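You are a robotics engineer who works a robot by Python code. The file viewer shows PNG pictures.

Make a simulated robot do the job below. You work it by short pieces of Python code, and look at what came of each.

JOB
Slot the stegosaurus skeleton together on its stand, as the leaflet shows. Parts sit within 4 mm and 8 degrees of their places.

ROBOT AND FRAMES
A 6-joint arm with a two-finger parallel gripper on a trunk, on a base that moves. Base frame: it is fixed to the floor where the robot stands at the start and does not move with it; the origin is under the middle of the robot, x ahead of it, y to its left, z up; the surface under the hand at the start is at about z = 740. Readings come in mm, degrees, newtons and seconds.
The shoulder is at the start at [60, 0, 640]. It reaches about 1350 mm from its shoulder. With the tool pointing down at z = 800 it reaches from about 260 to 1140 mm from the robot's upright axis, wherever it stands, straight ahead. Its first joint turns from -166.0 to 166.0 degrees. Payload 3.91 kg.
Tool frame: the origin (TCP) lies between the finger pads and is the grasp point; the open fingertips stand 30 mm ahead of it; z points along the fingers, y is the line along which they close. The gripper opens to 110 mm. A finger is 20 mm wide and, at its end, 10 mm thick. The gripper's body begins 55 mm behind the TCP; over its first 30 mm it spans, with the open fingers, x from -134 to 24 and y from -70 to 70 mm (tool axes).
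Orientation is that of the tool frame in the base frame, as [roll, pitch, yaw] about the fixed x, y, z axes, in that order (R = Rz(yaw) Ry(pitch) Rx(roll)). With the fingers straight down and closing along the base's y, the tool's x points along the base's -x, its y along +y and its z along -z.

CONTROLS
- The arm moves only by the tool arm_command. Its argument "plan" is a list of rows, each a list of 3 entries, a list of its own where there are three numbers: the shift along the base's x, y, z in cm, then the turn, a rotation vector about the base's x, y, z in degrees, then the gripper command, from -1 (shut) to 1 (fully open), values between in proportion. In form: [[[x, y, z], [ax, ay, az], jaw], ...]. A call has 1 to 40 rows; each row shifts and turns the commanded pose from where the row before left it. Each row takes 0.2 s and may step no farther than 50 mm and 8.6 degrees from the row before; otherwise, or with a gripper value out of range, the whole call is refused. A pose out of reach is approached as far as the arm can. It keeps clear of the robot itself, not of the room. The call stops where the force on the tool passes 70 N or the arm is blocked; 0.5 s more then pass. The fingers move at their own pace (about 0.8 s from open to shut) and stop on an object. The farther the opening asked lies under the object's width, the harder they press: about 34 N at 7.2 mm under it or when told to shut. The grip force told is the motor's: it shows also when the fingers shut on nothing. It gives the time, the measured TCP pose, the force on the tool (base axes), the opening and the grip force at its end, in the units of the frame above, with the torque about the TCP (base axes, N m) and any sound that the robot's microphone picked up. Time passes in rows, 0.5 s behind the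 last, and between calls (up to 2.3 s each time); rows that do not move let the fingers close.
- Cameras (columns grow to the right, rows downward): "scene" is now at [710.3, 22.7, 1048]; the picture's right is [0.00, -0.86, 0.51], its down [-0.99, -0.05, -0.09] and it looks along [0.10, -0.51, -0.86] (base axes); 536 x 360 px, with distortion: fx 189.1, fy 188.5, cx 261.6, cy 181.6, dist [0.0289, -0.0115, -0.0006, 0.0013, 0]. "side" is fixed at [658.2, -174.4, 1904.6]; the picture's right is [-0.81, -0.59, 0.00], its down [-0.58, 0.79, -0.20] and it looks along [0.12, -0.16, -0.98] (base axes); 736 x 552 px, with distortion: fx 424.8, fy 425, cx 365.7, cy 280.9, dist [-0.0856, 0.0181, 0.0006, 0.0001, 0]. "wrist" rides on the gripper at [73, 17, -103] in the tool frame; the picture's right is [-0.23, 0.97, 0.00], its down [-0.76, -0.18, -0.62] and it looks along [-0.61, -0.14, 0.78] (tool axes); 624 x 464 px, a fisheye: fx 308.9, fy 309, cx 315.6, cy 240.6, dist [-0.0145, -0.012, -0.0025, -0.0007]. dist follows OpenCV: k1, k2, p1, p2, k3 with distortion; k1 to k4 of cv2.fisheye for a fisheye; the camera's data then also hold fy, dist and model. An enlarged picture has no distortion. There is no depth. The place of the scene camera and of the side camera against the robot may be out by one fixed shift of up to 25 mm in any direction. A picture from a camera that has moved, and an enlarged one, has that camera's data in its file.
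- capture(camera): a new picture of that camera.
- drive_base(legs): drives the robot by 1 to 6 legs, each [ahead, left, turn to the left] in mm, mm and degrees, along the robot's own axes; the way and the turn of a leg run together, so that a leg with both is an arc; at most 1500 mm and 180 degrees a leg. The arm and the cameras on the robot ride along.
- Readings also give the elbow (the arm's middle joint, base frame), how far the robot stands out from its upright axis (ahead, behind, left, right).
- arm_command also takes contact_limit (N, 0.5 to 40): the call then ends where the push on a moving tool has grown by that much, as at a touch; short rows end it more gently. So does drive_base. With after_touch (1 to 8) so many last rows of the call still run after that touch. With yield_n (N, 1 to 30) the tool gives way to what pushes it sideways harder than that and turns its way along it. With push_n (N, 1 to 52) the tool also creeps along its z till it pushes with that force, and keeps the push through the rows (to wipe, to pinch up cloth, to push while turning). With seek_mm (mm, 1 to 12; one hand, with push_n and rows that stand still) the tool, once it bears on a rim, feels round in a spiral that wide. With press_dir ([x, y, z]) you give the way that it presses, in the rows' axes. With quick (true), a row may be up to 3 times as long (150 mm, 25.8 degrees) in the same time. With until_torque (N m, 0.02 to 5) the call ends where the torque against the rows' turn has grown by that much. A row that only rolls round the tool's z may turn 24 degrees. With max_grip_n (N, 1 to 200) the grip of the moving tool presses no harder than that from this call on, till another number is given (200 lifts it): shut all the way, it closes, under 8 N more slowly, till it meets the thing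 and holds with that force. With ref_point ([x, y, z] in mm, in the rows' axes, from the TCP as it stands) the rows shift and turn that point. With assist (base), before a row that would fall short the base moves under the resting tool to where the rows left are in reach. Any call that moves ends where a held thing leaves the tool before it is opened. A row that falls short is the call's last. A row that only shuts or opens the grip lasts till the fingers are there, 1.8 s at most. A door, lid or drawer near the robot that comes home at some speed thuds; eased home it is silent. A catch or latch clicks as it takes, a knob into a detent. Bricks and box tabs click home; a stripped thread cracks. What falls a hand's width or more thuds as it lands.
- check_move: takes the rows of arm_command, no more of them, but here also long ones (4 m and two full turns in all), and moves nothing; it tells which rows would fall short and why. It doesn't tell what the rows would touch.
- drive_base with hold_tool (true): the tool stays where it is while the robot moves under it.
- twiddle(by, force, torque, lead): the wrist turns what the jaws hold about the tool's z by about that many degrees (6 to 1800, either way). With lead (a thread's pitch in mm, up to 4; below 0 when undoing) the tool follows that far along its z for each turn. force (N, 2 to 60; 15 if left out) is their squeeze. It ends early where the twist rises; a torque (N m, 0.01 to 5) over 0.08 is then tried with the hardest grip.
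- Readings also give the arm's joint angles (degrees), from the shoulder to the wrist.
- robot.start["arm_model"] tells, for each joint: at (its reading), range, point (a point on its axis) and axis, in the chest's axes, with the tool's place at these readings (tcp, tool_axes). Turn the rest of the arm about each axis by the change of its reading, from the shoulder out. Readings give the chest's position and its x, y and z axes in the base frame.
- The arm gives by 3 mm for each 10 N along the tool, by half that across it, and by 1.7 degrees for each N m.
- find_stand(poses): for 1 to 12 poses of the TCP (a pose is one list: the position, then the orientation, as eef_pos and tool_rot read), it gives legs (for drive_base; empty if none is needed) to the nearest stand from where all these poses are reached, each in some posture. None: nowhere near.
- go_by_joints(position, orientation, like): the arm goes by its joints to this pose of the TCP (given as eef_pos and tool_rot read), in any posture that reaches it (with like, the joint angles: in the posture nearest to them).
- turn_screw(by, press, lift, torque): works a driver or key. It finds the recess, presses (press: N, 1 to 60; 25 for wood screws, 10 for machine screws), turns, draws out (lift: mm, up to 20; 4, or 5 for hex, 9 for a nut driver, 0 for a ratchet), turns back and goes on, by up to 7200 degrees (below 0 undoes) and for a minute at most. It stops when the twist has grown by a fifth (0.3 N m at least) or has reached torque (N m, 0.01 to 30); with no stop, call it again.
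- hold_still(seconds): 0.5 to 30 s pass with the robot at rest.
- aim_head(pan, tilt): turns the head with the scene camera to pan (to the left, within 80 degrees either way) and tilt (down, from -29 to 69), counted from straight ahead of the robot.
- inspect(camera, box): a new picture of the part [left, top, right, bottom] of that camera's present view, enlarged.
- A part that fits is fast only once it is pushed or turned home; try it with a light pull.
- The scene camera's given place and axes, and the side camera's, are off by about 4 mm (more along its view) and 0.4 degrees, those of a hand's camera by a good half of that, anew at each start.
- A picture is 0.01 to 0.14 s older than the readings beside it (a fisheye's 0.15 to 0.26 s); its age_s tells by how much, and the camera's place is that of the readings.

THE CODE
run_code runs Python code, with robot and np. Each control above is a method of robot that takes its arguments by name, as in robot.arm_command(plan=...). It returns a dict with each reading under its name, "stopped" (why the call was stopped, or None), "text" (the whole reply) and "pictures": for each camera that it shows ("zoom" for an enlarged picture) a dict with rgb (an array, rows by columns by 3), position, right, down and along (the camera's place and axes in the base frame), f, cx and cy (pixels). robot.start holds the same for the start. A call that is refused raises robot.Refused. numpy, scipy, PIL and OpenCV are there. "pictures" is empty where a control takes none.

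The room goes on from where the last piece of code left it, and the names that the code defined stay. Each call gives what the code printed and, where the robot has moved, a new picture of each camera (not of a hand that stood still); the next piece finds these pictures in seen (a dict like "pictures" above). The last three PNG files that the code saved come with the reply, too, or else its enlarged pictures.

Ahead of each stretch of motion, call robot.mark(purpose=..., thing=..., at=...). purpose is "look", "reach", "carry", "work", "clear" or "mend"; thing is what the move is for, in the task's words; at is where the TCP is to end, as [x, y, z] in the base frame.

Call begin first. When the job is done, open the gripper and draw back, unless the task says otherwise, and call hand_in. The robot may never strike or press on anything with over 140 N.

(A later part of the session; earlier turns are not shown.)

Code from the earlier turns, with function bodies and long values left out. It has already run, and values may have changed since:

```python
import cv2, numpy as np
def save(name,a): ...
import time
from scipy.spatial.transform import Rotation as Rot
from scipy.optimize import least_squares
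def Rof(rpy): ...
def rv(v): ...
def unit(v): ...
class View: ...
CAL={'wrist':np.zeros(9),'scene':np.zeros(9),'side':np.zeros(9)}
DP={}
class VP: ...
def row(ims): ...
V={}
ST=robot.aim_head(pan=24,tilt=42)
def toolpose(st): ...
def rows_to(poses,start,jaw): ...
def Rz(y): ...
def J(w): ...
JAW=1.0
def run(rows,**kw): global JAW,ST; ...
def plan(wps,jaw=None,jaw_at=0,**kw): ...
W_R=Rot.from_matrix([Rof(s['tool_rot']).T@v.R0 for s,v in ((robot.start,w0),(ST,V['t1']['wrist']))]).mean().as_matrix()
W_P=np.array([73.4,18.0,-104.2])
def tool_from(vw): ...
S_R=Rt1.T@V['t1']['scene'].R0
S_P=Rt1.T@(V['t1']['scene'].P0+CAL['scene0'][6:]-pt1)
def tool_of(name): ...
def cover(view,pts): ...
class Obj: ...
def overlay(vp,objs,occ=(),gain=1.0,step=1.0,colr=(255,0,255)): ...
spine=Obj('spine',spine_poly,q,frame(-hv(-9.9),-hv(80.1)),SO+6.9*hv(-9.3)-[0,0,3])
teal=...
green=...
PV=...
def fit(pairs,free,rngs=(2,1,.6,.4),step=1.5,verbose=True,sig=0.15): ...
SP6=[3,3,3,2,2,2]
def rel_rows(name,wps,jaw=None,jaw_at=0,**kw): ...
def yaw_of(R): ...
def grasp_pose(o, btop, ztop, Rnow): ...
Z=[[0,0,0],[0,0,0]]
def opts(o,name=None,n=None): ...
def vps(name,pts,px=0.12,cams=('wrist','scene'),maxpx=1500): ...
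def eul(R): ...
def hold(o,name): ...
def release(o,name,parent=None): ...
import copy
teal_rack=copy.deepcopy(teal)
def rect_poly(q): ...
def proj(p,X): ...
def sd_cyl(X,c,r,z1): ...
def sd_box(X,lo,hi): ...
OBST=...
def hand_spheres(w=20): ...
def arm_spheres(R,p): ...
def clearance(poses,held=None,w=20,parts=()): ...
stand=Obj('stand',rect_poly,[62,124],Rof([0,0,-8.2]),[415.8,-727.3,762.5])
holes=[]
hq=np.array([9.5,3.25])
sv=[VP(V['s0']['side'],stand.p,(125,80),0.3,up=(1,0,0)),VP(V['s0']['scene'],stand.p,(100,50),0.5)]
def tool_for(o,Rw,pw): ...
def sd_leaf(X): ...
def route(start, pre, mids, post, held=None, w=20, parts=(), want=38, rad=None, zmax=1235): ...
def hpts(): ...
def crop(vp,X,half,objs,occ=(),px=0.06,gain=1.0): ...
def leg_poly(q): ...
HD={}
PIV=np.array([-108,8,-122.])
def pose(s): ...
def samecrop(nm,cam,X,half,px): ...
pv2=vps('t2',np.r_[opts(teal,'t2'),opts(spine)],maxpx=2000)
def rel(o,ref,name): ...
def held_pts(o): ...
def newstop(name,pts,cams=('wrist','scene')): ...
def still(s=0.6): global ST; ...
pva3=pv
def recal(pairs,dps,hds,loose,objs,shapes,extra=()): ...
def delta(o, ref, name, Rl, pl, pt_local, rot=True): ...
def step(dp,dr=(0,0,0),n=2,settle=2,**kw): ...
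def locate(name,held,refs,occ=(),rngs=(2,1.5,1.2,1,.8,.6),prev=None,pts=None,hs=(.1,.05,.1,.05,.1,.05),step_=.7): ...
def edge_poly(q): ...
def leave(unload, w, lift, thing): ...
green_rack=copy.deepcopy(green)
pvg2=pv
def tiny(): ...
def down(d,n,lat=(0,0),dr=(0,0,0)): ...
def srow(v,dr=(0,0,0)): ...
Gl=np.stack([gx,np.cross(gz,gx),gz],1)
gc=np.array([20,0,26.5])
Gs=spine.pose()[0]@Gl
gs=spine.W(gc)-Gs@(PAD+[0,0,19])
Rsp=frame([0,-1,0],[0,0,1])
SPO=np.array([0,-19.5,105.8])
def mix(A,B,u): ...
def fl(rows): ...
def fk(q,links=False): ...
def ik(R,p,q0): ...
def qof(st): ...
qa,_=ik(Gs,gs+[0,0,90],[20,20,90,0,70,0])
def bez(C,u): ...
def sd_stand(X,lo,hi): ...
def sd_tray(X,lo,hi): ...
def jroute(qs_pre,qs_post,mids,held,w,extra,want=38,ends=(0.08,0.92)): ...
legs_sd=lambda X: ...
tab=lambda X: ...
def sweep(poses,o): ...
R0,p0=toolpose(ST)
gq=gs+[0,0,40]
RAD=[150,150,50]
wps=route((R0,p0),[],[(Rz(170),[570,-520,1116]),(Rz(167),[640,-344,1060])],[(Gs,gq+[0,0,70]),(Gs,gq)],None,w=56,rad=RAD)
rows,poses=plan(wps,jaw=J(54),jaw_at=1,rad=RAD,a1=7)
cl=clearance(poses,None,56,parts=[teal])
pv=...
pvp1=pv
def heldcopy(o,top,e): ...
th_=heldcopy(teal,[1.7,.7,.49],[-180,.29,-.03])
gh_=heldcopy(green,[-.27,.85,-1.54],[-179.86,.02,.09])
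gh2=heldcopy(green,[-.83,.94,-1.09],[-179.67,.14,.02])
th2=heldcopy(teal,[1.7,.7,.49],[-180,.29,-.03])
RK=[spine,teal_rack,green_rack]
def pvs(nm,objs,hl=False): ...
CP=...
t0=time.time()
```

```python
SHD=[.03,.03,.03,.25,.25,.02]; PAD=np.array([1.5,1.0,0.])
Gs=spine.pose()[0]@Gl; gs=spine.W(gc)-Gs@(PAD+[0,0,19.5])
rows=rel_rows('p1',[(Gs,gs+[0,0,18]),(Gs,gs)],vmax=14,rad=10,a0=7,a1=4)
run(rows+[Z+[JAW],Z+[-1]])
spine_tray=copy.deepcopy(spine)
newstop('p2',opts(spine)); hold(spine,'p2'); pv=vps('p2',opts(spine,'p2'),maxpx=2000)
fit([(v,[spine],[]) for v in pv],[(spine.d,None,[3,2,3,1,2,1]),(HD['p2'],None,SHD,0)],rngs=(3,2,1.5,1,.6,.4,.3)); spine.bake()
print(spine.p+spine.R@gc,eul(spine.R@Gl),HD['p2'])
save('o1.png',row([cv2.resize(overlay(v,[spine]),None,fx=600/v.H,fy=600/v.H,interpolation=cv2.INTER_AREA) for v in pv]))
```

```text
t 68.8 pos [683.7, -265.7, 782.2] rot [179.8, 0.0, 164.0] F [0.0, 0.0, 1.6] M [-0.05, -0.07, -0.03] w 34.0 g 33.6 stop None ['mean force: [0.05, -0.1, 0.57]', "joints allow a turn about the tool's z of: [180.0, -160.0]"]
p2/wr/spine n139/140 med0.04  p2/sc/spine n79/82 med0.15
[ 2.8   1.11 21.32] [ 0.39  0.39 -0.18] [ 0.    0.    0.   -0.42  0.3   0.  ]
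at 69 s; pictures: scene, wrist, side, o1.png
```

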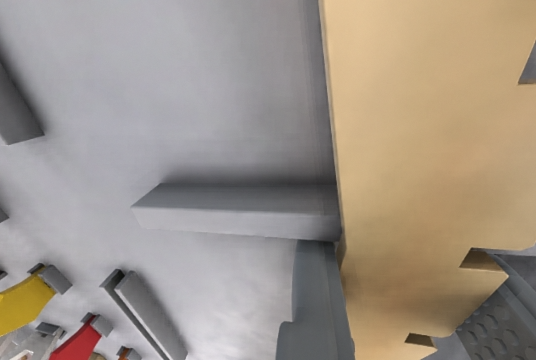

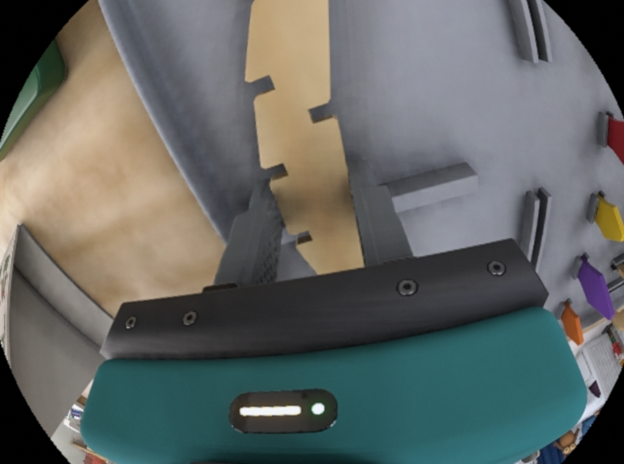

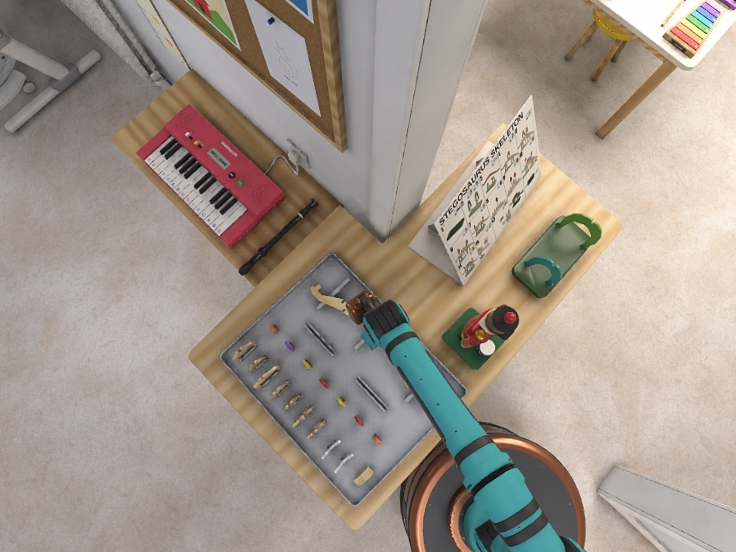

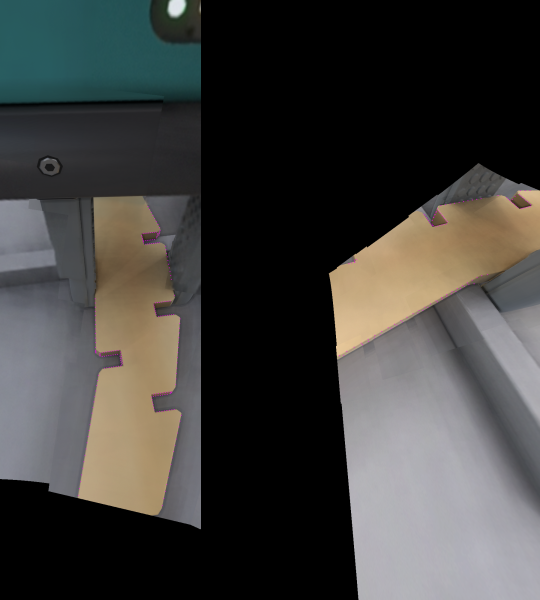

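```python
A,t=tool_for(spine,stand.R@Rsp,stand.W(SPO+[0,0,30])); print(t,eul(A))
print('hand when seated',clearance([(A,t-[0,0,30])],None,52,parts=[teal,green]))
R0,p0=toolpose(ST)
qa0,_=ik(R0,p0+[0,0,30],qa); qa1,_=ik(R0,p0+[0,0,220],qa); qc0,_=ik(A,t+[0,0,25],[80,21,101,100,75,152]); qc1,_=ik(A,t+[0,0,170],qc0); print(qc0,qc1)
Q=jroute([qa0,qa1],[qc1,qc0],[[25,0,70,30,70,30],[60,0,70,70,70,100]],spine,35,[(legs_sd,35),(tab,25),(OBST['door'],65),(OBST['nut'],50),(OBST['leaf'],50)])
wps=[fk(q) for q in Q]+[(A,t)]
rows,poses=plan(wps,rad=10,a0=8,a1=6); print(clearance(poses,spine,35,parts=[teal,green])); print(Q[::8].round().tolist(),[p.round().tolist() for R,p in poses[::4]],sep='\n')
print([clearance([ps],spine,35,parts=[teal,green])[0]['teal'][0] for ps in poses[-10:]],[clearance([ps],spine,35,parts=[teal,green])[0]['green'][0] for ps in poses[-10:]])
print(robot.check_move(plan=fl(rows_to(poses[1::2],toolpose(ST),-1)))['text']); QS=Q
tiny()
```

```text
[ 389.59 -758.57  924.92] [-90.37   5.72 -97.82]
hand when seated ({'nut': (180, 0, 17), 'leaf': (185, 0, 3), 'door': (400, 0, 3), 'teal': (8, 0, 16), 'green': (27, 0, 3)}, 787, 1)
[ 80.19  19.86  99.77  98.57  74.59 154.99] [ 80.19  15.58  89.96  94.48  72.98 169.57]
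cost 2303
({'nut': (49, 14, 8), 'leaf': (61, 12, 33), 'door': (60, 11, 496), 'teal': (9, 40, 472), 'green': (8, 40, 392)}, 958, 41)
[[23.0, 12.0, 104.0, 0.0, 65.0, -7.0], [25.0, 7.0, 96.0, 6.0, 79.0, 2.0], [29.0, 2.0, 90.0, 16.0, 90.0, 21.0], [37.0, 3.0, 82.0, 26.0, 96.0, 44.0], [47.0, 8.0, 76.0, 38.0, 94.0, 71.0], [60.0, 13.0, 76.0, 54.0, 88.0, 103.0], [72.0, 17.0, 84.0, 76.0, 80.0, 135.0], [79.0, 19.0, 96.0, 96.0, 75.0, 155.0]]
[[684.0, -266.0, 790.0], [675.0, -259.0, 898.0], [622.0, -247.0, 1054.0], [604.0, -300.0, 1140.0], [602.0, -393.0, 1164.0], [591.0, -493.0, 1153.0], [562.0, -584.0, 1126.0], [517.0, -661.0, 1090.0], [457.0, -723.0, 1044.0], [399.0, -757.0, 980.0], [390.0, -759.0, 925.0]]
[64, 67, 66, 64, 60, 54, 42, 26, 15, 9] [116, 99, 84, 74, 64, 58, 43, 25, 14, 8]
every row is in reach
at 69 s; pictures: scene, wrist, side, x.png
```

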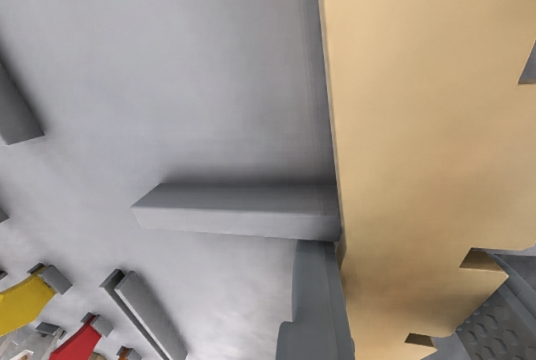

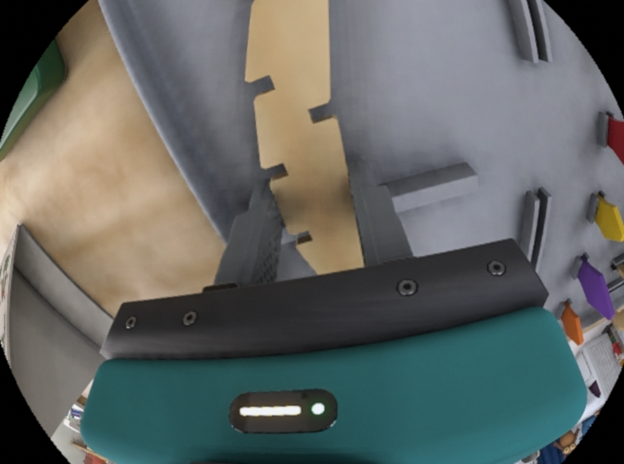

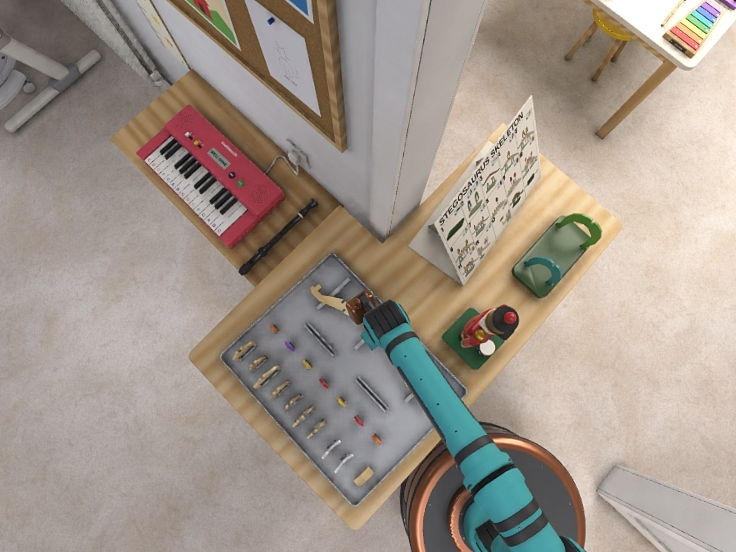

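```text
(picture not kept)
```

```python
A,t=tool_for(spine,stand.R@Rsp,stand.W(SPO+[0,0,37]))
wps=[fk(q) for q in QS[:-3]]+[(A,t)]
rows,poses=plan(wps,rad=10,a0=11,a1=8,wmax=8.5); print(clearance(poses,spine,35,parts=[teal,green]),[p.round().tolist() for R,p in poses[-5:]])
if len(rows)<=40:
    robot.mark(purpose='carry',thing='spine',at=[float(a) for a in t-[0,0,37]])
    rows=(rows+[Z+[JAW]]*3)[:40]
    run(rows); print(ST['joint angles'])
tiny()
```

```text
({'nut': (49, 13, 8), 'leaf': (61, 11, 33), 'door': (60, 10, 496), 'teal': (16, 37, 472), 'green': (15, 37, 392)}, 958, 38) [[412.0, -752.0, 1000.0], [400.0, -757.0, 977.0], [395.0, -758.0, 955.0], [391.0, -758.0, 939.0], [390.0, -759.0, 932.0]]
t 76.9 pos [391.5, -758.4, 933.3] rot [-90.2, 5.6, -97.9] F [0.1, 0.0, 0.1] M [-0.03, 0.01, -0.01] w 34.0 g 33.5 stop None ['mean force: [-0.36, -0.08, -0.76]', "joints allow a turn about the tool's z of: [10.0, -320.0]"]
[80.1, 20.0, 0.0, 101.1, 99.3, 74.7, 153.1]
at 77 s; pictures: scene, wrist, side, x.png
```

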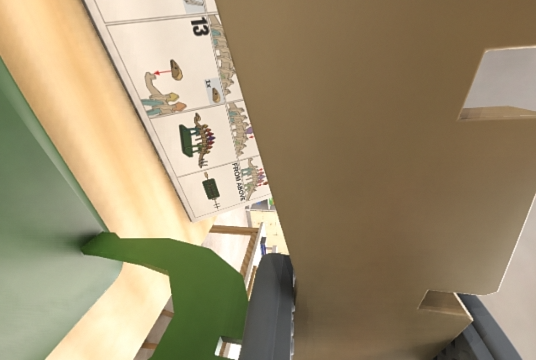

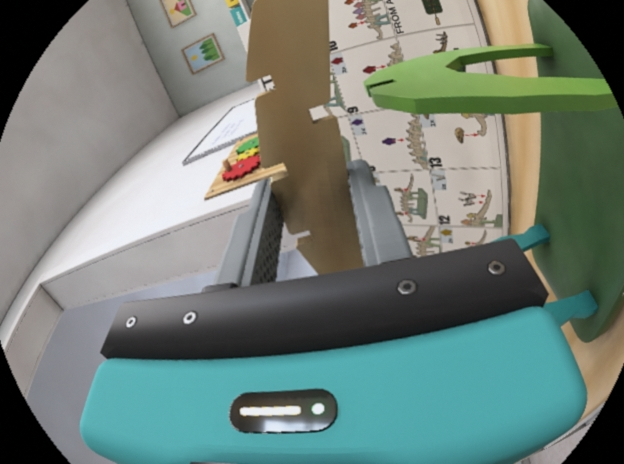

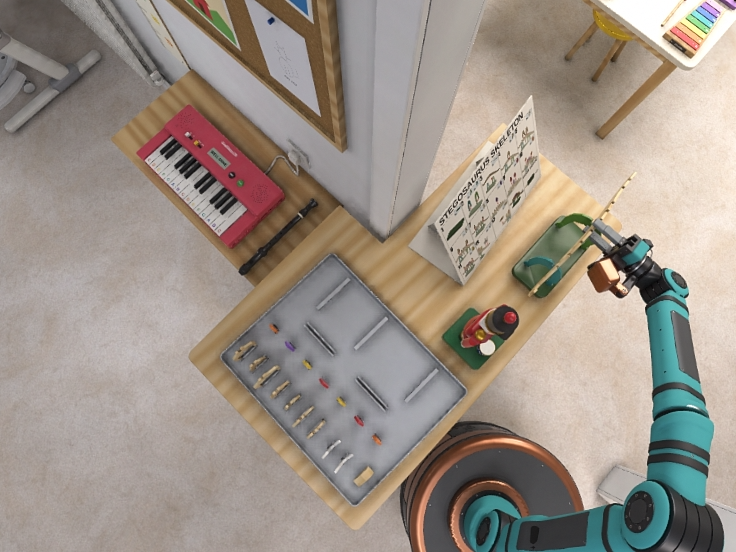

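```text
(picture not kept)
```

```python
still(0.5)
def loc3(name,prev=None,hs=(.5,.3,.5,.5,.5,.5),gs_=(.1,.1,.1,.3,.1,.1)):
    P=np.r_[held_pts(spine),opts(green),opts(teal)]
    newstop(name,P,cams=('wrist','scene','side'))
    if prev: DP[name][:]=DP[prev]; HD[name][:]=HD[prev]
    pv=vps(name,np.r_[opts(spine,name),opts(green),opts(teal)],cams=('wrist','scene','side'),maxpx=2200)
    fit([(v,[spine],[green,teal]) for v in pv[:2]],[(spine.d,None,hs),(HD[name],None,SHD,0)],rngs=(1.5,1,.6,.4)); spine.bake()
    fit([(v,[green,teal],[spine]) for v in pv[:2]],[(DP[name],None,[2,2,2,.15,.15,.15])],rngs=(2.5,2,1.5,1,.6))
    fit([(pv[2],[green,teal],[spine])],[(CAL['side'],[0,1],1)],rngs=(1.5,1,.6))
    fit([(v,[spine,green,teal],[]) for v in pv],[(DP[name],None,[2,2,2,.15,.15,.15]),(HD[name],None,SHD,0),(spine.d,None,hs),(CAL['side'],[0,1],.5),(green.d,None,gs_),(teal.d,None,gs_)],rngs=(1,.8,.6,.4,.4))
    for o in (spine,green,teal): o.bake()
    R,p=rel(spine,stand,name); print('spine',p,eul(R@Rsp.T),DP[name],HD[name],'in hand',spine.p+spine.R@gc,eul(spine.R@Gl))
    for o,i in ((teal,0),(green,1)):
        print(o.name,o.p,eul(o.R),'slot floor - notch floor',(p+R@[spine.q[18+i],0,spine.q[20+i]])-(o.p+o.R@[0,0,o.q[0]-o.q[1]]))
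    return pv
pv=loc3('p3')
save('o1.png',row([crop(pv[0],stand.W([0,-76,140]),(32,32),[spine,green,teal],px=0.11),crop(pv[1],stand.W([0,-76,135]),(25,32),[spine,green,teal],px=0.11),crop(pv[2],stand.W([0,76,115]),(40,58),[spine,green,teal],px=0.2)]))
```

```text
t 77.4 pos [391.4, -758.5, 933.3] rot [-90.2, 5.6, -97.9] F [-0.8, 0.0, 0.1] M [0.02, 0.0, 0.0] w 34.0 g 33.4 stop None ['mean force: [-0.29, 0.07, -0.94]']
p3/wr/spine n136/142 med0.09  p3/sc/spine n6/81 med0.06
p3/wr/green n282/284 med0.08  p3/wr/teal n2/2 med0.30  p3/sc/green n2/52 med1.14
p3/si/green n208/212 med0.24  p3/si/teal n256/261 med0.18
p3/wr/spine n136/142 med0.09  p3/wr/green n282/284 med0.08  p3/wr/teal n2/2 med0.72  p3/sc/spine n7/81 med0.16  p3/sc/green n3/52 med0.00  p3/si/spine n671/685 med0.11  p3/si/green n211/213 med0.14  p3/si/teal n256/259 med0.16
spine [ -2.05 -18.64 143.78] [0.03 0.13 0.39] [-5.9   0.9  -2.51  0.08  0.04  0.22] [-0.    0.    0.   -0.08 -0.03  0.  ] in hand [ 2.62  1.08 21.64] [ 0.27  0.15 -0.04]
teal [ -0.23  76.02 -10.81] [  -0.32   -0.13 -179.68] slot floor - notch floor [-2.74  1.75 37.92]
green [ -0.03 -76.17 -11.  ] [  -0.21    0.   -179.79] slot floor - notch floor [-1.59  1.27 37.68]
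at 77 s; pictures: scene, wrist, side, o1.png
```

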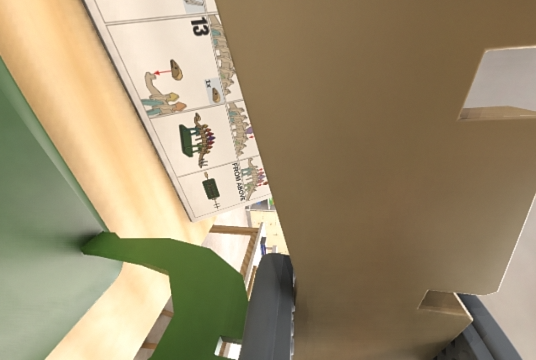

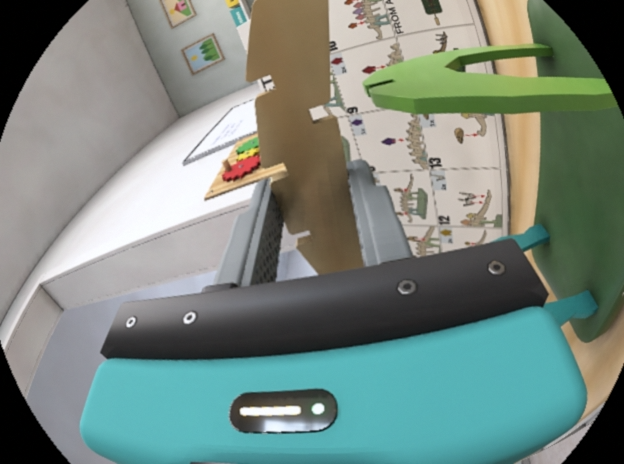

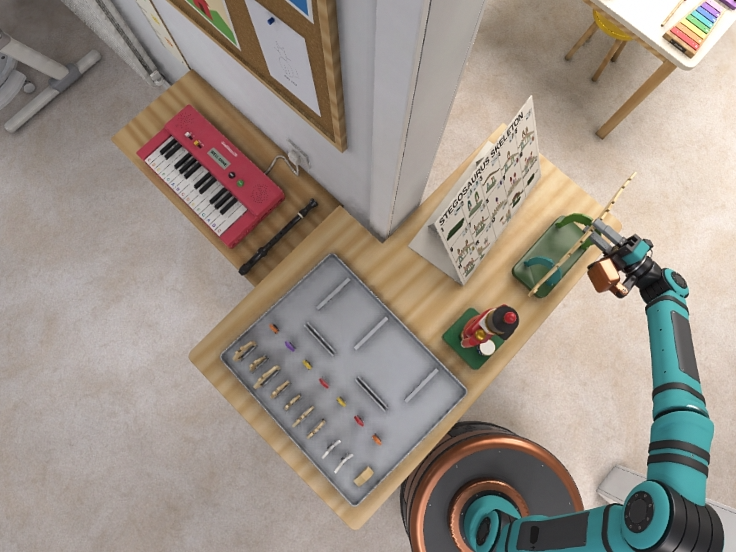

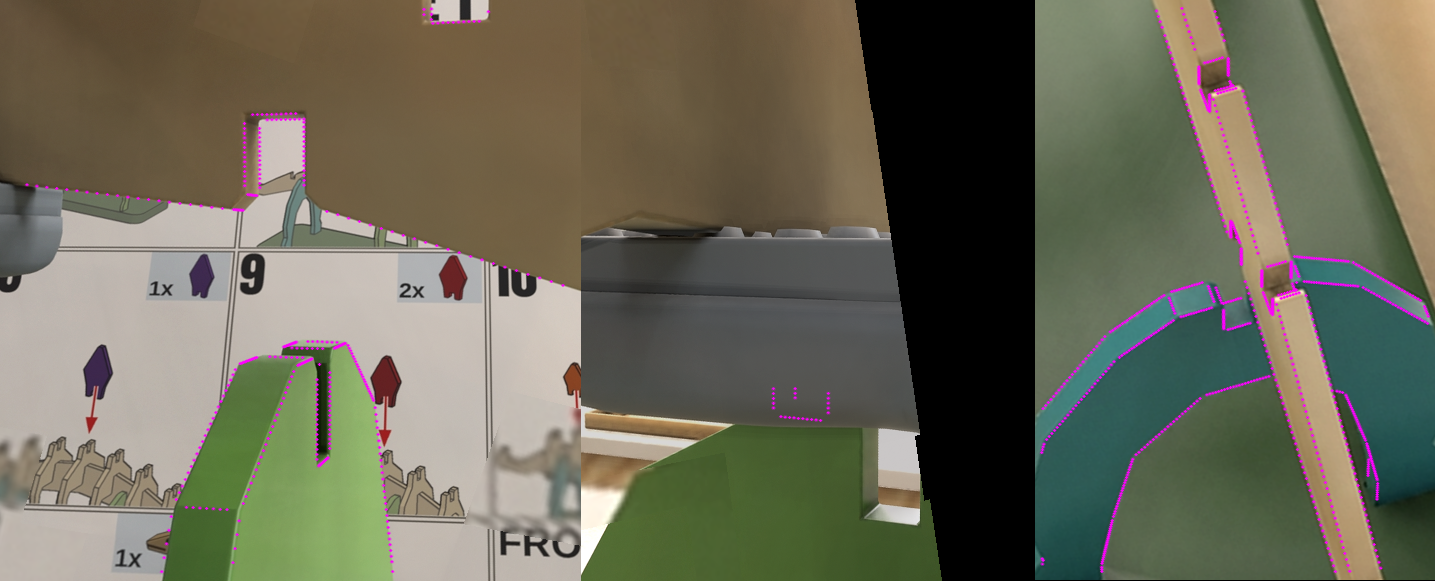

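```python
print(ST['head pan, tilt'])
for nm in ('t1','g3','p1','p2','p3'):
    R,p=tool_from(V[nm]['wrist']); v=V[nm]['scene']; print(nm,V[nm]['wrist'].st['head pan, tilt'],R.T@(v.P0-p),np.degrees(Rot.from_matrix(R.T@v.R0@S_R.T).as_rotvec()),p-V[nm]['wrist'].st['eef_pos'])
tiny()
```

```text
[10.4, 30.0]
t1 [10.4, 30.0] [-47.44  21.1  -18.64] [0. 0. 0.] [ 1.02 -0.54  1.03]
g3 [10.4, 30.0] [-48.5   20.75 -18.94] [ 0.08 -0.15  0.02] [-0.69 -0.39 -1.06]
p1 [10.4, 30.0] [-49.55  20.89 -18.52] [ 0.03 -0.05 -0.06] [-1.18 -0.56  0.44]
p2 [10.4, 30.0] [-48.78  20.87 -18.73] [ 0.13 -0.01 -0.01] [ 0.37 -1.15 -0.36]
p3 [10.4, 30.0] [-47.72  21.68 -20.41] [ 0.1  -0.05  0.02] [ 2.03 -0.03  2.05]
at 77 s; pictures: x.png
```

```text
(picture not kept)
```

```python
SH=np.array([9.06,10.16,-2.53])
Rref=tool_of('a3')[0]; S_P=S_P-Rref.T@SH; print(S_P)
def pose(s):
    if s.cam=='side':
        c=CAL['side']; return s.R0@rv(c[3:6]),s.P0+s.R0@c[:3]+c[6:9]
    if s.cam=='scene' and s.name=='s0':
        c=CAL['scene0']; return s.R0@rv(c[3:6]),s.P0+s.R0@c[:3]+c[6:9]
    R,p=tool_of(s.name); c=CAL[s.cam]; Rc,pc=(W_R,W_P) if s.cam=='wrist' else (S_R,S_P)
    pc=pc+Rc@c[:3]; Rc=Rc@rv(c[3:6])
    if s.cam=='scene':
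        h=HD.get(s.name,np.zeros(6)); Q=rv(h[3:]); Rc=Q@Rc; pc=PIV+Q@(pc-PIV)+h[:3]; p=p+SH
    return R@Rc,p+R@pc
View.pose=pose
for k in HD:
    if k!='t1': HD[k][:]=0
cover(V['p3']['scene'],np.r_[opts(spine,'p3'),opts(green)])
pv=vps('p3',np.r_[opts(spine,'p3'),opts(green),opts(teal)],cams=('wrist','scene','side'),maxpx=2200)
fit([(pv[1],[spine,green],[])],[(SH,None,3)],rngs=(4,3,2,1.5,1,.6,.4)); print(SH)
save('o1.png',cv2.resize(overlay(pv[1],[spine,green]),None,fx=800/pv[1].H,fy=800/pv[1].H,interpolation=cv2.INTER_AREA))
```

```text
[-47.29  21.2  -18.64]
p3/sc/spine n20/59 med0.26  p3/sc/green n8/30 med0.54
[ 9.29  8.24 -3.41]
at 77 s; pictures: o1.png
```

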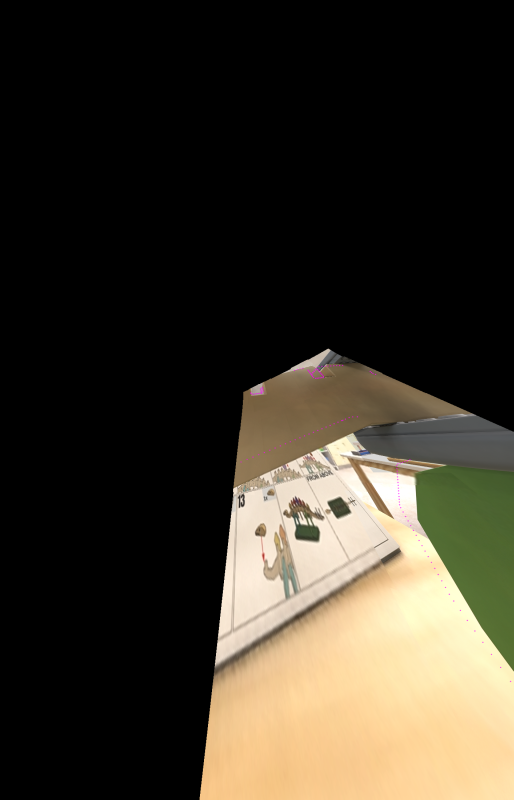

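```python
def whole(view,f=600):
    R,P=view.pose(); D=100.
    return VP(view,P+R[:,2]*D,(145,98) if view.cam=='scene' else (150,90),D/f,up=-R[:,1])
wv=whole(V['p3']['scene'],450)
im=overlay(wv,[spine,green]); 
for x in range(0,wv.W,100): cv2.putText(im,str(x),(x+2,11),0,.38,(255,255,0),1,cv2.LINE_AA)
for y in range(100,wv.H,100): cv2.putText(im,str(y),(2,y-3),0,.38,(255,255,0),1,cv2.LINE_AA)
save('o1.png',im)
```

```text
at 77 s; pictures: o1.png
```

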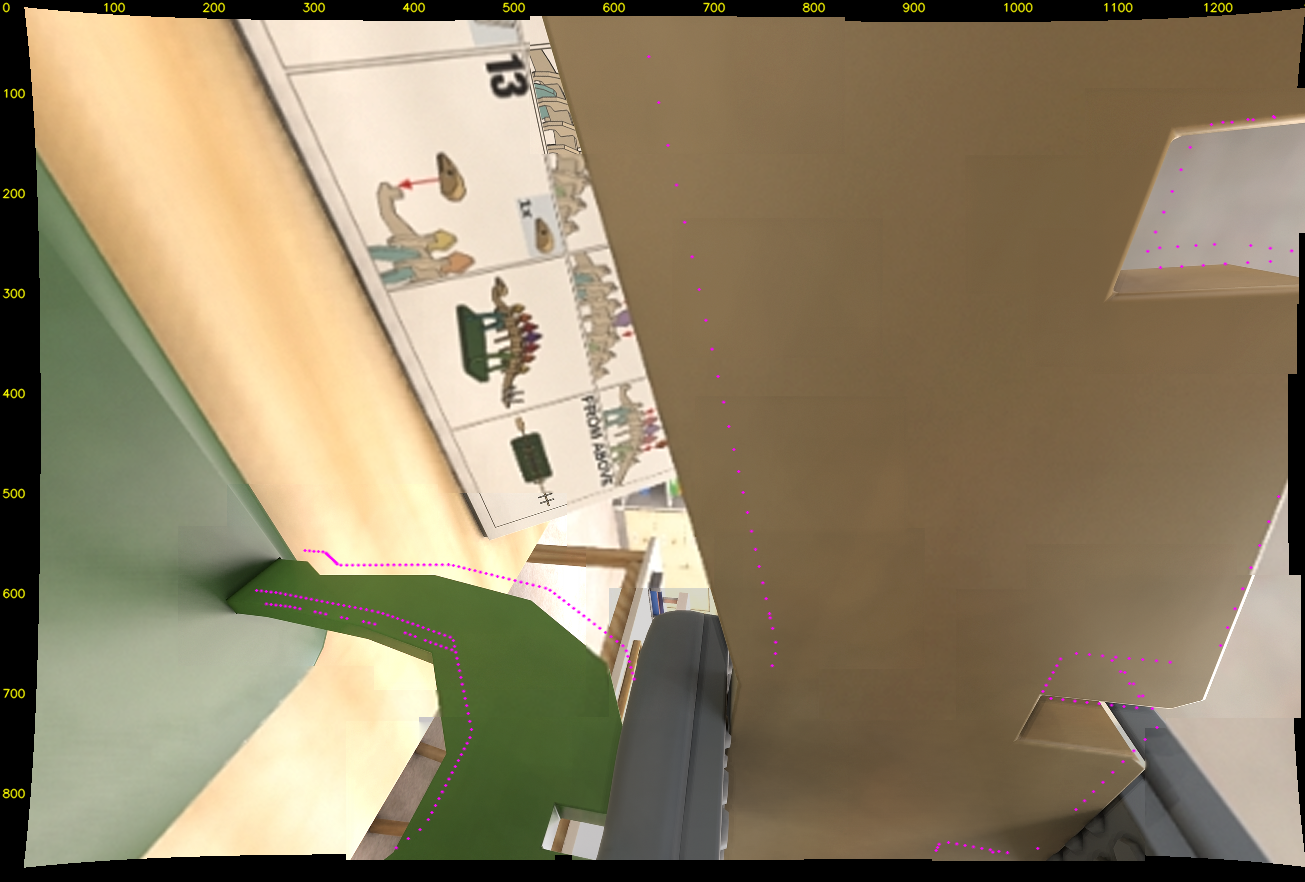

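```python
SH[:]=[9.06,10.16,-2.53]; S_Pa=S_P+Rref.T@SH
Ls=np.array([(-35.24,-3,29.38),(-41.74,-3,29.38),(2.92,-3,35.27),(-3.58,-3,35.27),(-5.18,-3,45.27),(4.52,-3,45.27)]); us=[(1108,297),(1171,133),(1016,739),(1041,695),(1204,699),(1145,767)]
Lg=np.array([(-53.96,-3,71.72),(-47.87,-3,107.36),(-32.02,-3,134.1),(-29.22,-3,88.27),(-7.98,-3,106.44),(-3.25,-3,132.3),(3.25,-3,132.3)]); ug=[(435,575),(531,600),(606,660),(432,652),(446,757),(552,803),(542,848)]
def f(x):
    global S_P
    SH[:]=x; S_P=S_Pa-Rref.T@SH
    return np.r_[(wv.proj(spine.W(Ls,'p3'))-us).ravel(),(wv.proj(green.W(Lg))-ug).ravel()]
s=least_squares(f,SH.copy()); print(s.x,f(s.x).round(),S_P)
```

```text
[-3.17 -1.61 12.72] [ 1. -4. -0. -0. -1. -0. -2. -0. -1. -0.  0. -0. -3. -1. -1. -1. -0.  2. -1. -1. -1. -5.  1. -1. -3. -2.] [-57.69  34.61  -3.38]
at 77 s; pictures: none, as the robot has not moved
```

```python
s=least_squares(lambda x:np.r_[f(x)/2,(x-[9.06,10.16,-2.53])/4],[9.06,10.16,-2.53]); print(s.x,f(s.x).round(),S_P)
sp2=copy.copy(spine); sp2.d=np.zeros(6); sp2.R=spine.R.copy(); sp2.p=spine.p.copy(); spine_tray.q=spine.q; RK=[spine_tray,teal_rack,green_rack]
def sub(os_): return [spine_tray if o is spine else o for o in os_]
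CP=[(v,sub(a),b) for v,a,b in CP]
wv2=whole(V['p2']['scene'],700); wv=whole(V['p3']['scene'],700); pw2=vps('p2',opts(sp2,'p2'),cams=('wrist',))[0]
CP+=[(pw2,[sp2],[]),(wv2,[sp2],[]),(pv[0],[spine,green,teal],[]),(wv,[spine,green],[]),(pv[2],[spine,green,teal],[])]
SHD=[.02,.02,.02,.05,.05,.02]
def recal(pairs,dps,hds,loose,objs,shapes,extra=(),rngs=(1,.8,.6,.5,.4,.4),show=True):
    free=[(CAL['wrist'],range(6),[2,2,2,.25,.25,.25],0),(CAL['scene'],range(6),[8,8,8,1,1,1]),(CAL['scene0'],range(6),[8,8,8,1,1,1]),(CAL['side'],range(6),[8,8,8,1,1,1]),(SH,None,3)]
    free+=[(DP[k],None,[1.2,1.2,1.2,.12,.12,.12],0) for k in dps]+[(HD[k],None,SHD,0) for k in hds]+[(HD[k],None,[1.5,1.5,1.5,.2,.2,.2],0) for k in loose]
    free+=[(o.d,None,SP6) for o in objs]+[(o.q,None,0.5) for o in shapes]+list(extra)
    sd=fit(pairs,free,rngs=rngs,verbose=show)
    for o in list(objs)+holes: o.bake()
    return sd
KS=('t1','t2','a3','g1','g2','g3','p1','p3'); DP['p1'][:]=[1.2,.3,-1.2,0,-.1,.1]; HD['t1'][:]=0
sd=recal(CP,KS,KS[1:]+('p2',),('t1',),RK+[th_,th2,gh_,gh2,teal,green,stand,spine,sp2],RK,[(hq,None,.3)]+[(h_.d,[0,2],.2) for h_ in holes])
print(CAL,SH,sd[24:27],{k:(DP[k],HD[k]) for k in KS},sep='\n')
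for o in (th_,th2,gh_,gh2): print(o.p+o.R@[0,0,o.q[0]],eul(o.R))
def sp_report(name):
    R,p=rel(spine,stand,name); print('spine',p,eul(R@Rsp.T),'in hand',spine.p+spine.R@gc,eul(spine.R@Gl))
    for o,i in ((teal,0),(green,1)):
        print(o.name,o.p,eul(o.R),'slot floor - notch floor',(p+R@[spine.q[18+i],0,spine.q[20+i]])-(o.p+o.R@[0,0,o.q[0]-o.q[1]]))
sp_report('p3'); print(stand.p,eul(stand.R))
```

```text
[11.17 10.35  0.03] [ 1. -4. -0. -0. -1. -0. -2. -0. -1. -0.  0. -0. -3. -1. -1. -1. -0.  2. -1. -1. -1. -5.  1. -1. -3. -2.] [-45.22  20.72 -16.09]
s0/si/spine n622/639 med0.08  s0/si/teal n216/220 med0.09  s0/si/green n209/210 med0.06  s0/sc/spine n429/435 med0.06  s0/sc/teal n301/303 med0.08  s0/sc/green n322/326 med0.08  s0/wr/spine n358/359 med0.04  s0/wr/green n302/307 med0.09  t1/wr/spine n325/330 med0.04  t1/wr/teal n244/246 med0.04  t1/sc/spine n500/508 med0.06  t1/sc/teal n274/281 med0.04  s0/si/h0 n26/26 med0.08  s0/si/h1 n26/26 med0.07  s0/si/h2 n26/26 med0.03  s0/si/h3 n26/26 med0.10  t2/wr/spine n387/395 med0.04  t2/wr/teal n117/118 med0.04  t2/sc/spine n149/155 med0.06  t2/sc/teal n172/172 med0.05  a3/wr/teal n146/146 med0.03  a3/wr/h0 n6/6 med0.03  a3/wr/h1 n14/14 med0.01  a3/wr/h2 n26/26 med0.02  a3/wr/h3 n26/26 med0.01  a3/sc/teal n224/230 med0.04  a3/sc/h0 n13/13 med0.02  a3/sc/h1 n16/16 med0.03  a3/sc/h3 n24/25 med0.03  g1/wr/green n248/252 med0.05  g1/wr/spine n337/337 med0.04  g1/sc/green n274/274 med0.05  g1/sc/spine n314/315 med0.05  g2/wr/green n114/114 med0.03  g2/wr/spine n389/391 med0.04  g2/sc/green n185/190 med0.06  g2/sc/spine n38/38 med0.05  g3/wr/green n132/133 med0.03  g3/wr/teal n290/298 med0.06  g3/wr/h0 n4/4 med0.04  g3/wr/h2 n8/8 med0.13  g3/wr/h3 n13/13 med0.01  g3/sc/green n235/236 med0.13  g3/sc/teal n87/87 med0.25  g3/sc/h1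 n4/4 med0.02  g3/sc/h2 n14/14 med0.12  g3/sc/h3 n16/16 med0.50  p1/wr/spine n230/231 med0.05  p1/sc/spine n222/222 med0.04  p2/wr/spine n140/140 med0.04  p2/sc/spine n80/81 med0.04  p3/wr/spine n136/141 med0.11  p3/wr/green n278/281 med0.08  p3/sc/spine n59/59 med0.04  p3/sc/green n97/110 med0.03  p3/si/spine n676/689 med0.09  p3/si/green n214/217 med0.15  p3/si/teal n262/265 med0.11
{'wrist': array([ 0.87,  1.55, -0.48, -0.11,  0.02,  0.04,  0.  ,  0.  ,  0.  ]), 'scene': array([-0.7 , -0.52, -3.08, -0.34,  0.12, -0.23,  0.  ,  0.  ,  0.  ]), 'side': array([-1.99, -2.54, -1.37, -0.1 ,  0.14, -0.11,  8.77, 11.06, -2.45]), 'scene0': array([-0.56, -0.94, -1.84, -0.35,  0.06, -0.37,  9.06, 10.16, -2.53])}
[11.09  9.88 -0.02]
[0.87 0.68 0.78]
{'t1': (array([ 0.33,  0.34, -1.36,  0.11,  0.02,  0.04]), array([ 0.64,  0.8 , -0.79, -0.  ,  0.  ,  0.04])), 't2': (array([ 1.45, -0.05,  0.2 , -0.02,  0.01, -0.01]), array([-0.  ,  0.  ,  0.  , -0.02, -0.01,  0.  ])), 'a3': (array([-0.02, -1.46,  0.66, -0.  ,  0.  , -0.01]), array([ 0.  ,  0.  ,  0.  , -0.01,  0.01,  0.  ])), 'g1': (array([-0.53,  0.7 ,  0.3 ,  0.1 ,  0.07, -0.03]), array([-0.  , -0.  ,  0.  , -0.  , -0.05, -0.01])), 'g2': (array([ 0.26,  1.22, -0.29,  0.07,  0.02,  0.09]), array([-0.  ,  0.  ,  0.  ,  0.01, -0.01,  0.  ])), 'g3': (array([ 0.13, -1.09,  0.08, -0.01, -0.05, -0.02]), array([0.  , 0.  , 0.  , 0.01, 0.03, 0.  ])), 'p1': (array([ 1.34,  0.45, -0.93, -0.05,  0.  ,  0.07]), array([-0.  , -0.  , -0.  ,  0.02, -0.  ,  0.  ])), 'p3': (array([-2.61,  0.18, -0.23,  0.03,  0.04,  0.04]), array([ 0., -0., -0., -0.,  0.,  0.]))}
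[ 0.82  1.27 -0.82] [-179.93    0.32    0.02]
[ 0.86  1.26 -0.79] [179.95   0.32  -0.14]
[-1.36  1.4  -3.23] [-179.86    0.08    0.05]
[-1.55  1.54 -2.57] [-179.65    0.15    0.  ]
spine [ -1.84 -17.67 144.42] [-0.17  0.24  0.41] in hand [ 1.71  1.43 20.18] [ 0.15 -0.09 -0.11]
teal [ -0.17  76.16 -10.84] [  -0.16   -0.06 -179.78] slot floor - notch floor [-2.5   2.27 38.13]
green [  0.05 -75.68 -10.06] [  -0.02    0.1  -180.  ] slot floor - notch floor [-1.18  1.44 37.42]
[ 417.46 -725.89  762.37] [-0.08  0.   -8.16]
at 77 s; pictures: none, as the robot has not moved
```

```python
PAD=np.array([0.4,1.35,0.])
def sp_delta(name,h):
    R,p=spine.pose(name); Rt,pt=tool_of(name)
    a=[p+R@[spine.q[18+i],0,spine.q[20+i]] for i in (0,1)]; b=[o.W([0,0,o.q[0]-o.q[1]])+stand.R[:,2]*h for o in (teal,green)]
    Q=Rot.align_vectors([unit(b[1]-b[0]),stand.R[:,2]],[unit(a[1]-a[0]),R[:,2]],weights=[100,1])[0].as_matrix()
    new=np.mean(b,0)+Q@(pt-np.mean(a,0)); return new-pt,np.degrees(Rot.from_matrix(Q).as_rotvec())
dp,dr=sp_delta('p3',25); print(dp,dr)
step(dp,dr,n=3,settle=3)
def loc3(name,prev,hs=(.1,.1,.1,.1,.1,.1),gs_=(.05,.05,.05,.1,.05,.05)):
    P=np.r_[held_pts(spine),opts(green),opts(teal)]
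    newstop(name,P,cams=('wrist','scene','side')); DP[name][:]=DP[prev]
    pv=vps(name,np.r_[opts(spine,name),opts(green),opts(teal)],cams=('wrist','side'),maxpx=2200); pv.insert(1,whole(V[name]['scene'],700))
    fit([(v,[spine],[green,teal]) for v in pv[:2]],[(spine.d,None,hs)],rngs=(1,.6,.4),verbose=False); spine.bake()
    fit([(v,[green,teal],[spine]) for v in pv[:2]],[(DP[name],None,[2,2,2,.15,.15,.15])],rngs=(2.5,2,1.5,1,.6),verbose=False)
    fit([(v,[spine,green,teal],[]) for v in pv],[(DP[name],None,[2,2,2,.15,.15,.15]),(spine.d,None,hs),(green.d,None,gs_),(teal.d,None,gs_)],rngs=(1,.8,.6,.4,.4))
    for o in (spine,green,teal): o.bake()
    sp_report(name); return pv
pv=loc3('p4','p3')
save('o1.png',row([crop(pv[0],stand.W([0,-76,135]),(28,28),[spine,green,teal],px=0.11),crop(pv[2],stand.W([0,76,115]),(36,50),[spine,green,teal],px=0.2)]))
```

```text
[  1.2   -1.79 -12.66] [-0.32 -0.19 -0.47]
t 78.7 pos [392.3, -761.4, 920.1] rot [-90.4, 5.6, -98.6] F [0.2, 0.5, 0.2] M [-0.04, 0.02, 0.0] w 34.0 g 34.0 stop None ['mean force: [-0.26, 0.21, -0.48]', "joints allow a turn about the tool's z of: [20.0, -320.0]"]
p4/wr/spine n146/150 med0.09  p4/wr/green n301/302 med0.09  p4/sc/spine n59/59 med0.04  p4/sc/green n94/103 med0.14  p4/si/spine n685/695 med0.09  p4/si/green n196/203 med0.15  p4/si/teal n259/268 med0.13
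spine [ -0.94 -19.5  131.4 ] [-0.16  0.25 -0.12] in hand [ 1.71  1.42 20.2 ] [ 0.13 -0.09 -0.11]
teal [ -0.18  76.16 -10.85] [  -0.13   -0.05 -179.78] slot floor - notch floor [-0.68  0.38 25.13]
green [  0.05 -75.68 -10.06] [  -0.02    0.09 -179.99] slot floor - notch floor [-0.82 -0.41 24.4 ]
at 79 s; pictures: scene, wrist, side, o1.png
```

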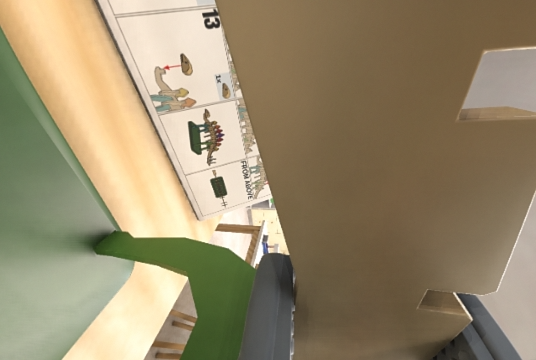

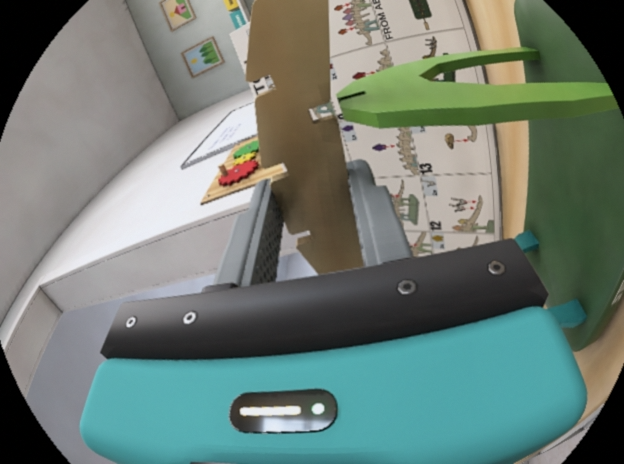

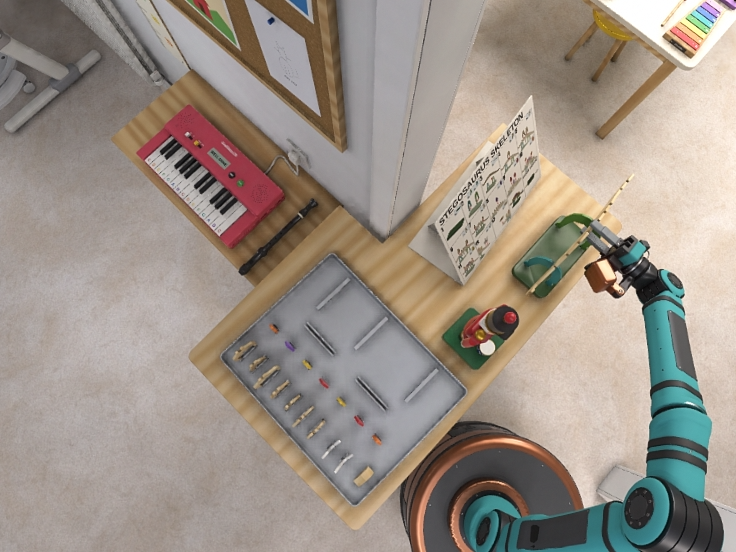

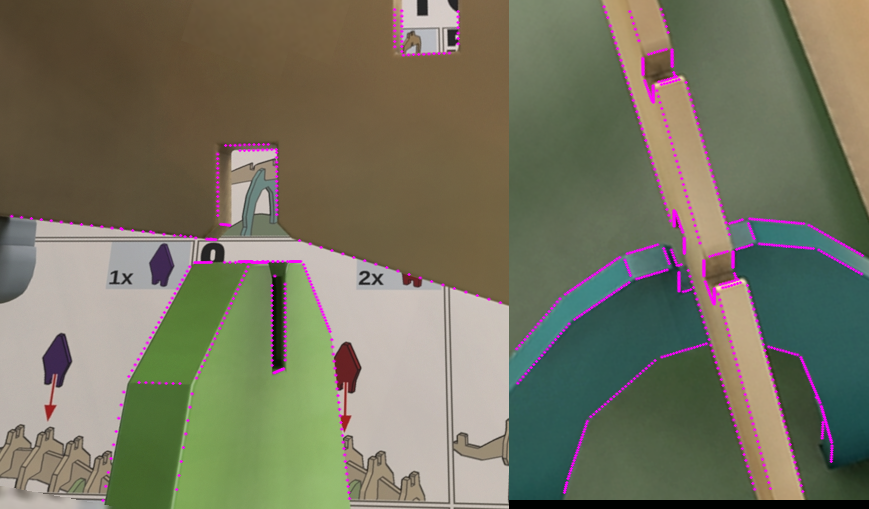

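```python
dp,dr=sp_delta('p4',24.75); print(dp,dr)
robot.mark(purpose='work',thing='spine onto the legs',at=[393,-761,895])
z0=ST['eef_pos'][2]
run(down(4,2,dp)+down(25,10),contact_limit=9); print('sank',z0-ST['eef_pos'][2])
tiny()
```

```text
[ 0.71 -0.    0.09] [-0.33 -0.21  0.08]
t 81.7 pos [391.6, -761.0, 897.4] rot [-90.2, 5.6, -98.6] F [1.9, 0.2, 1.2] M [0.03, -0.04, -0.03] w 34.0 g 34.0 stop stopped in row 12: the force on the tool changed by as much as was asked; the commanded pose now lies on the row's line, as far along as the tool got ["joints allow a turn about the tool's z of: [20.0, -320.0]", "stopped in row 12: the force on the tool changed by as much as was asked; the commanded pose now lies on the row's line, as far along as the tool got"]
sank 22.700000000000045
at 82 s; pictures: scene, wrist, side, x.png
```

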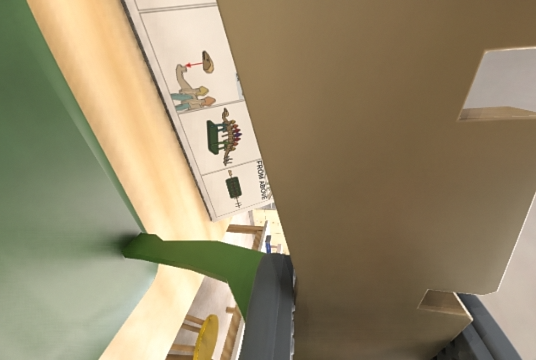

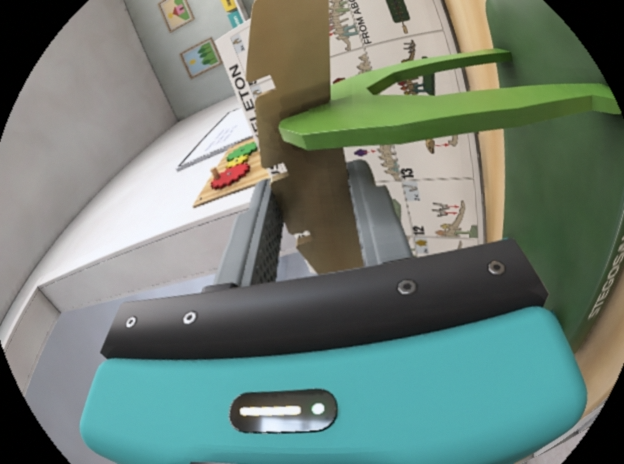

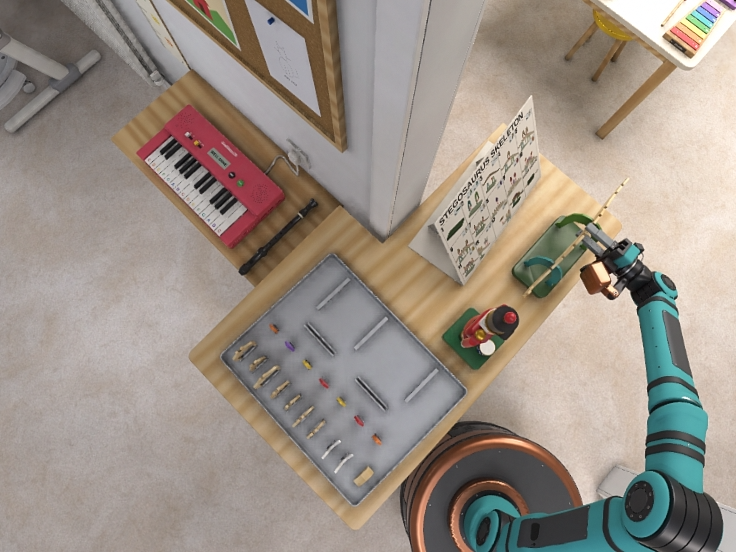

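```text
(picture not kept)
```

```python
run(down(3.5,2)+[Z+[JAW]]*3)
pv=loc3('p5','p4',hs=(.2,.2,.2,.4,.4,.4))
save('o1.png',row([crop(pv[0],stand.W([0,-76,125]),(28,28),[spine,green,teal],px=0.11),crop(pv[2],stand.W([0,76,110]),(36,50),[spine,green,teal],px=0.2)]))
```

```text
t 82.8 pos [392.4, -760.1, 896.1] rot [-90.0, 5.7, -98.4] F [1.4, 0.2, 10.0] M [0.08, -0.2, 0.06] w 34.0 g 33.8 stop None ['mean force: [1.62, -0.47, 9.27]', "joints allow a turn about the tool's z of: [20.0, -320.0]"]
p5/wr/spine n116/118 med0.10  p5/wr/green n269/270 med0.07  p5/sc/spine n59/59 med0.02  p5/sc/green n81/86 med0.08  p5/si/spine n664/682 med0.11  p5/si/green n171/173 med0.30  p5/si/teal n255/262 med0.29
spine [ -0.18 -18.78 107.26] [ 0.16 -0.1  -0.1 ] in hand [ 1.54  1.43 20.16] [ 0.13 -0.05 -0.08]
teal [ -0.18  76.17 -10.85] [  -0.07   -0.05 -179.78] slot floor - notch floor [0.08 0.98 1.52]
green [  0.04 -75.67 -10.07] [   0.08    0.11 -179.98] slot floor - notch floor [-0.1  -0.   -0.05]
at 83 s; pictures: scene, wrist, side, o1.png
```

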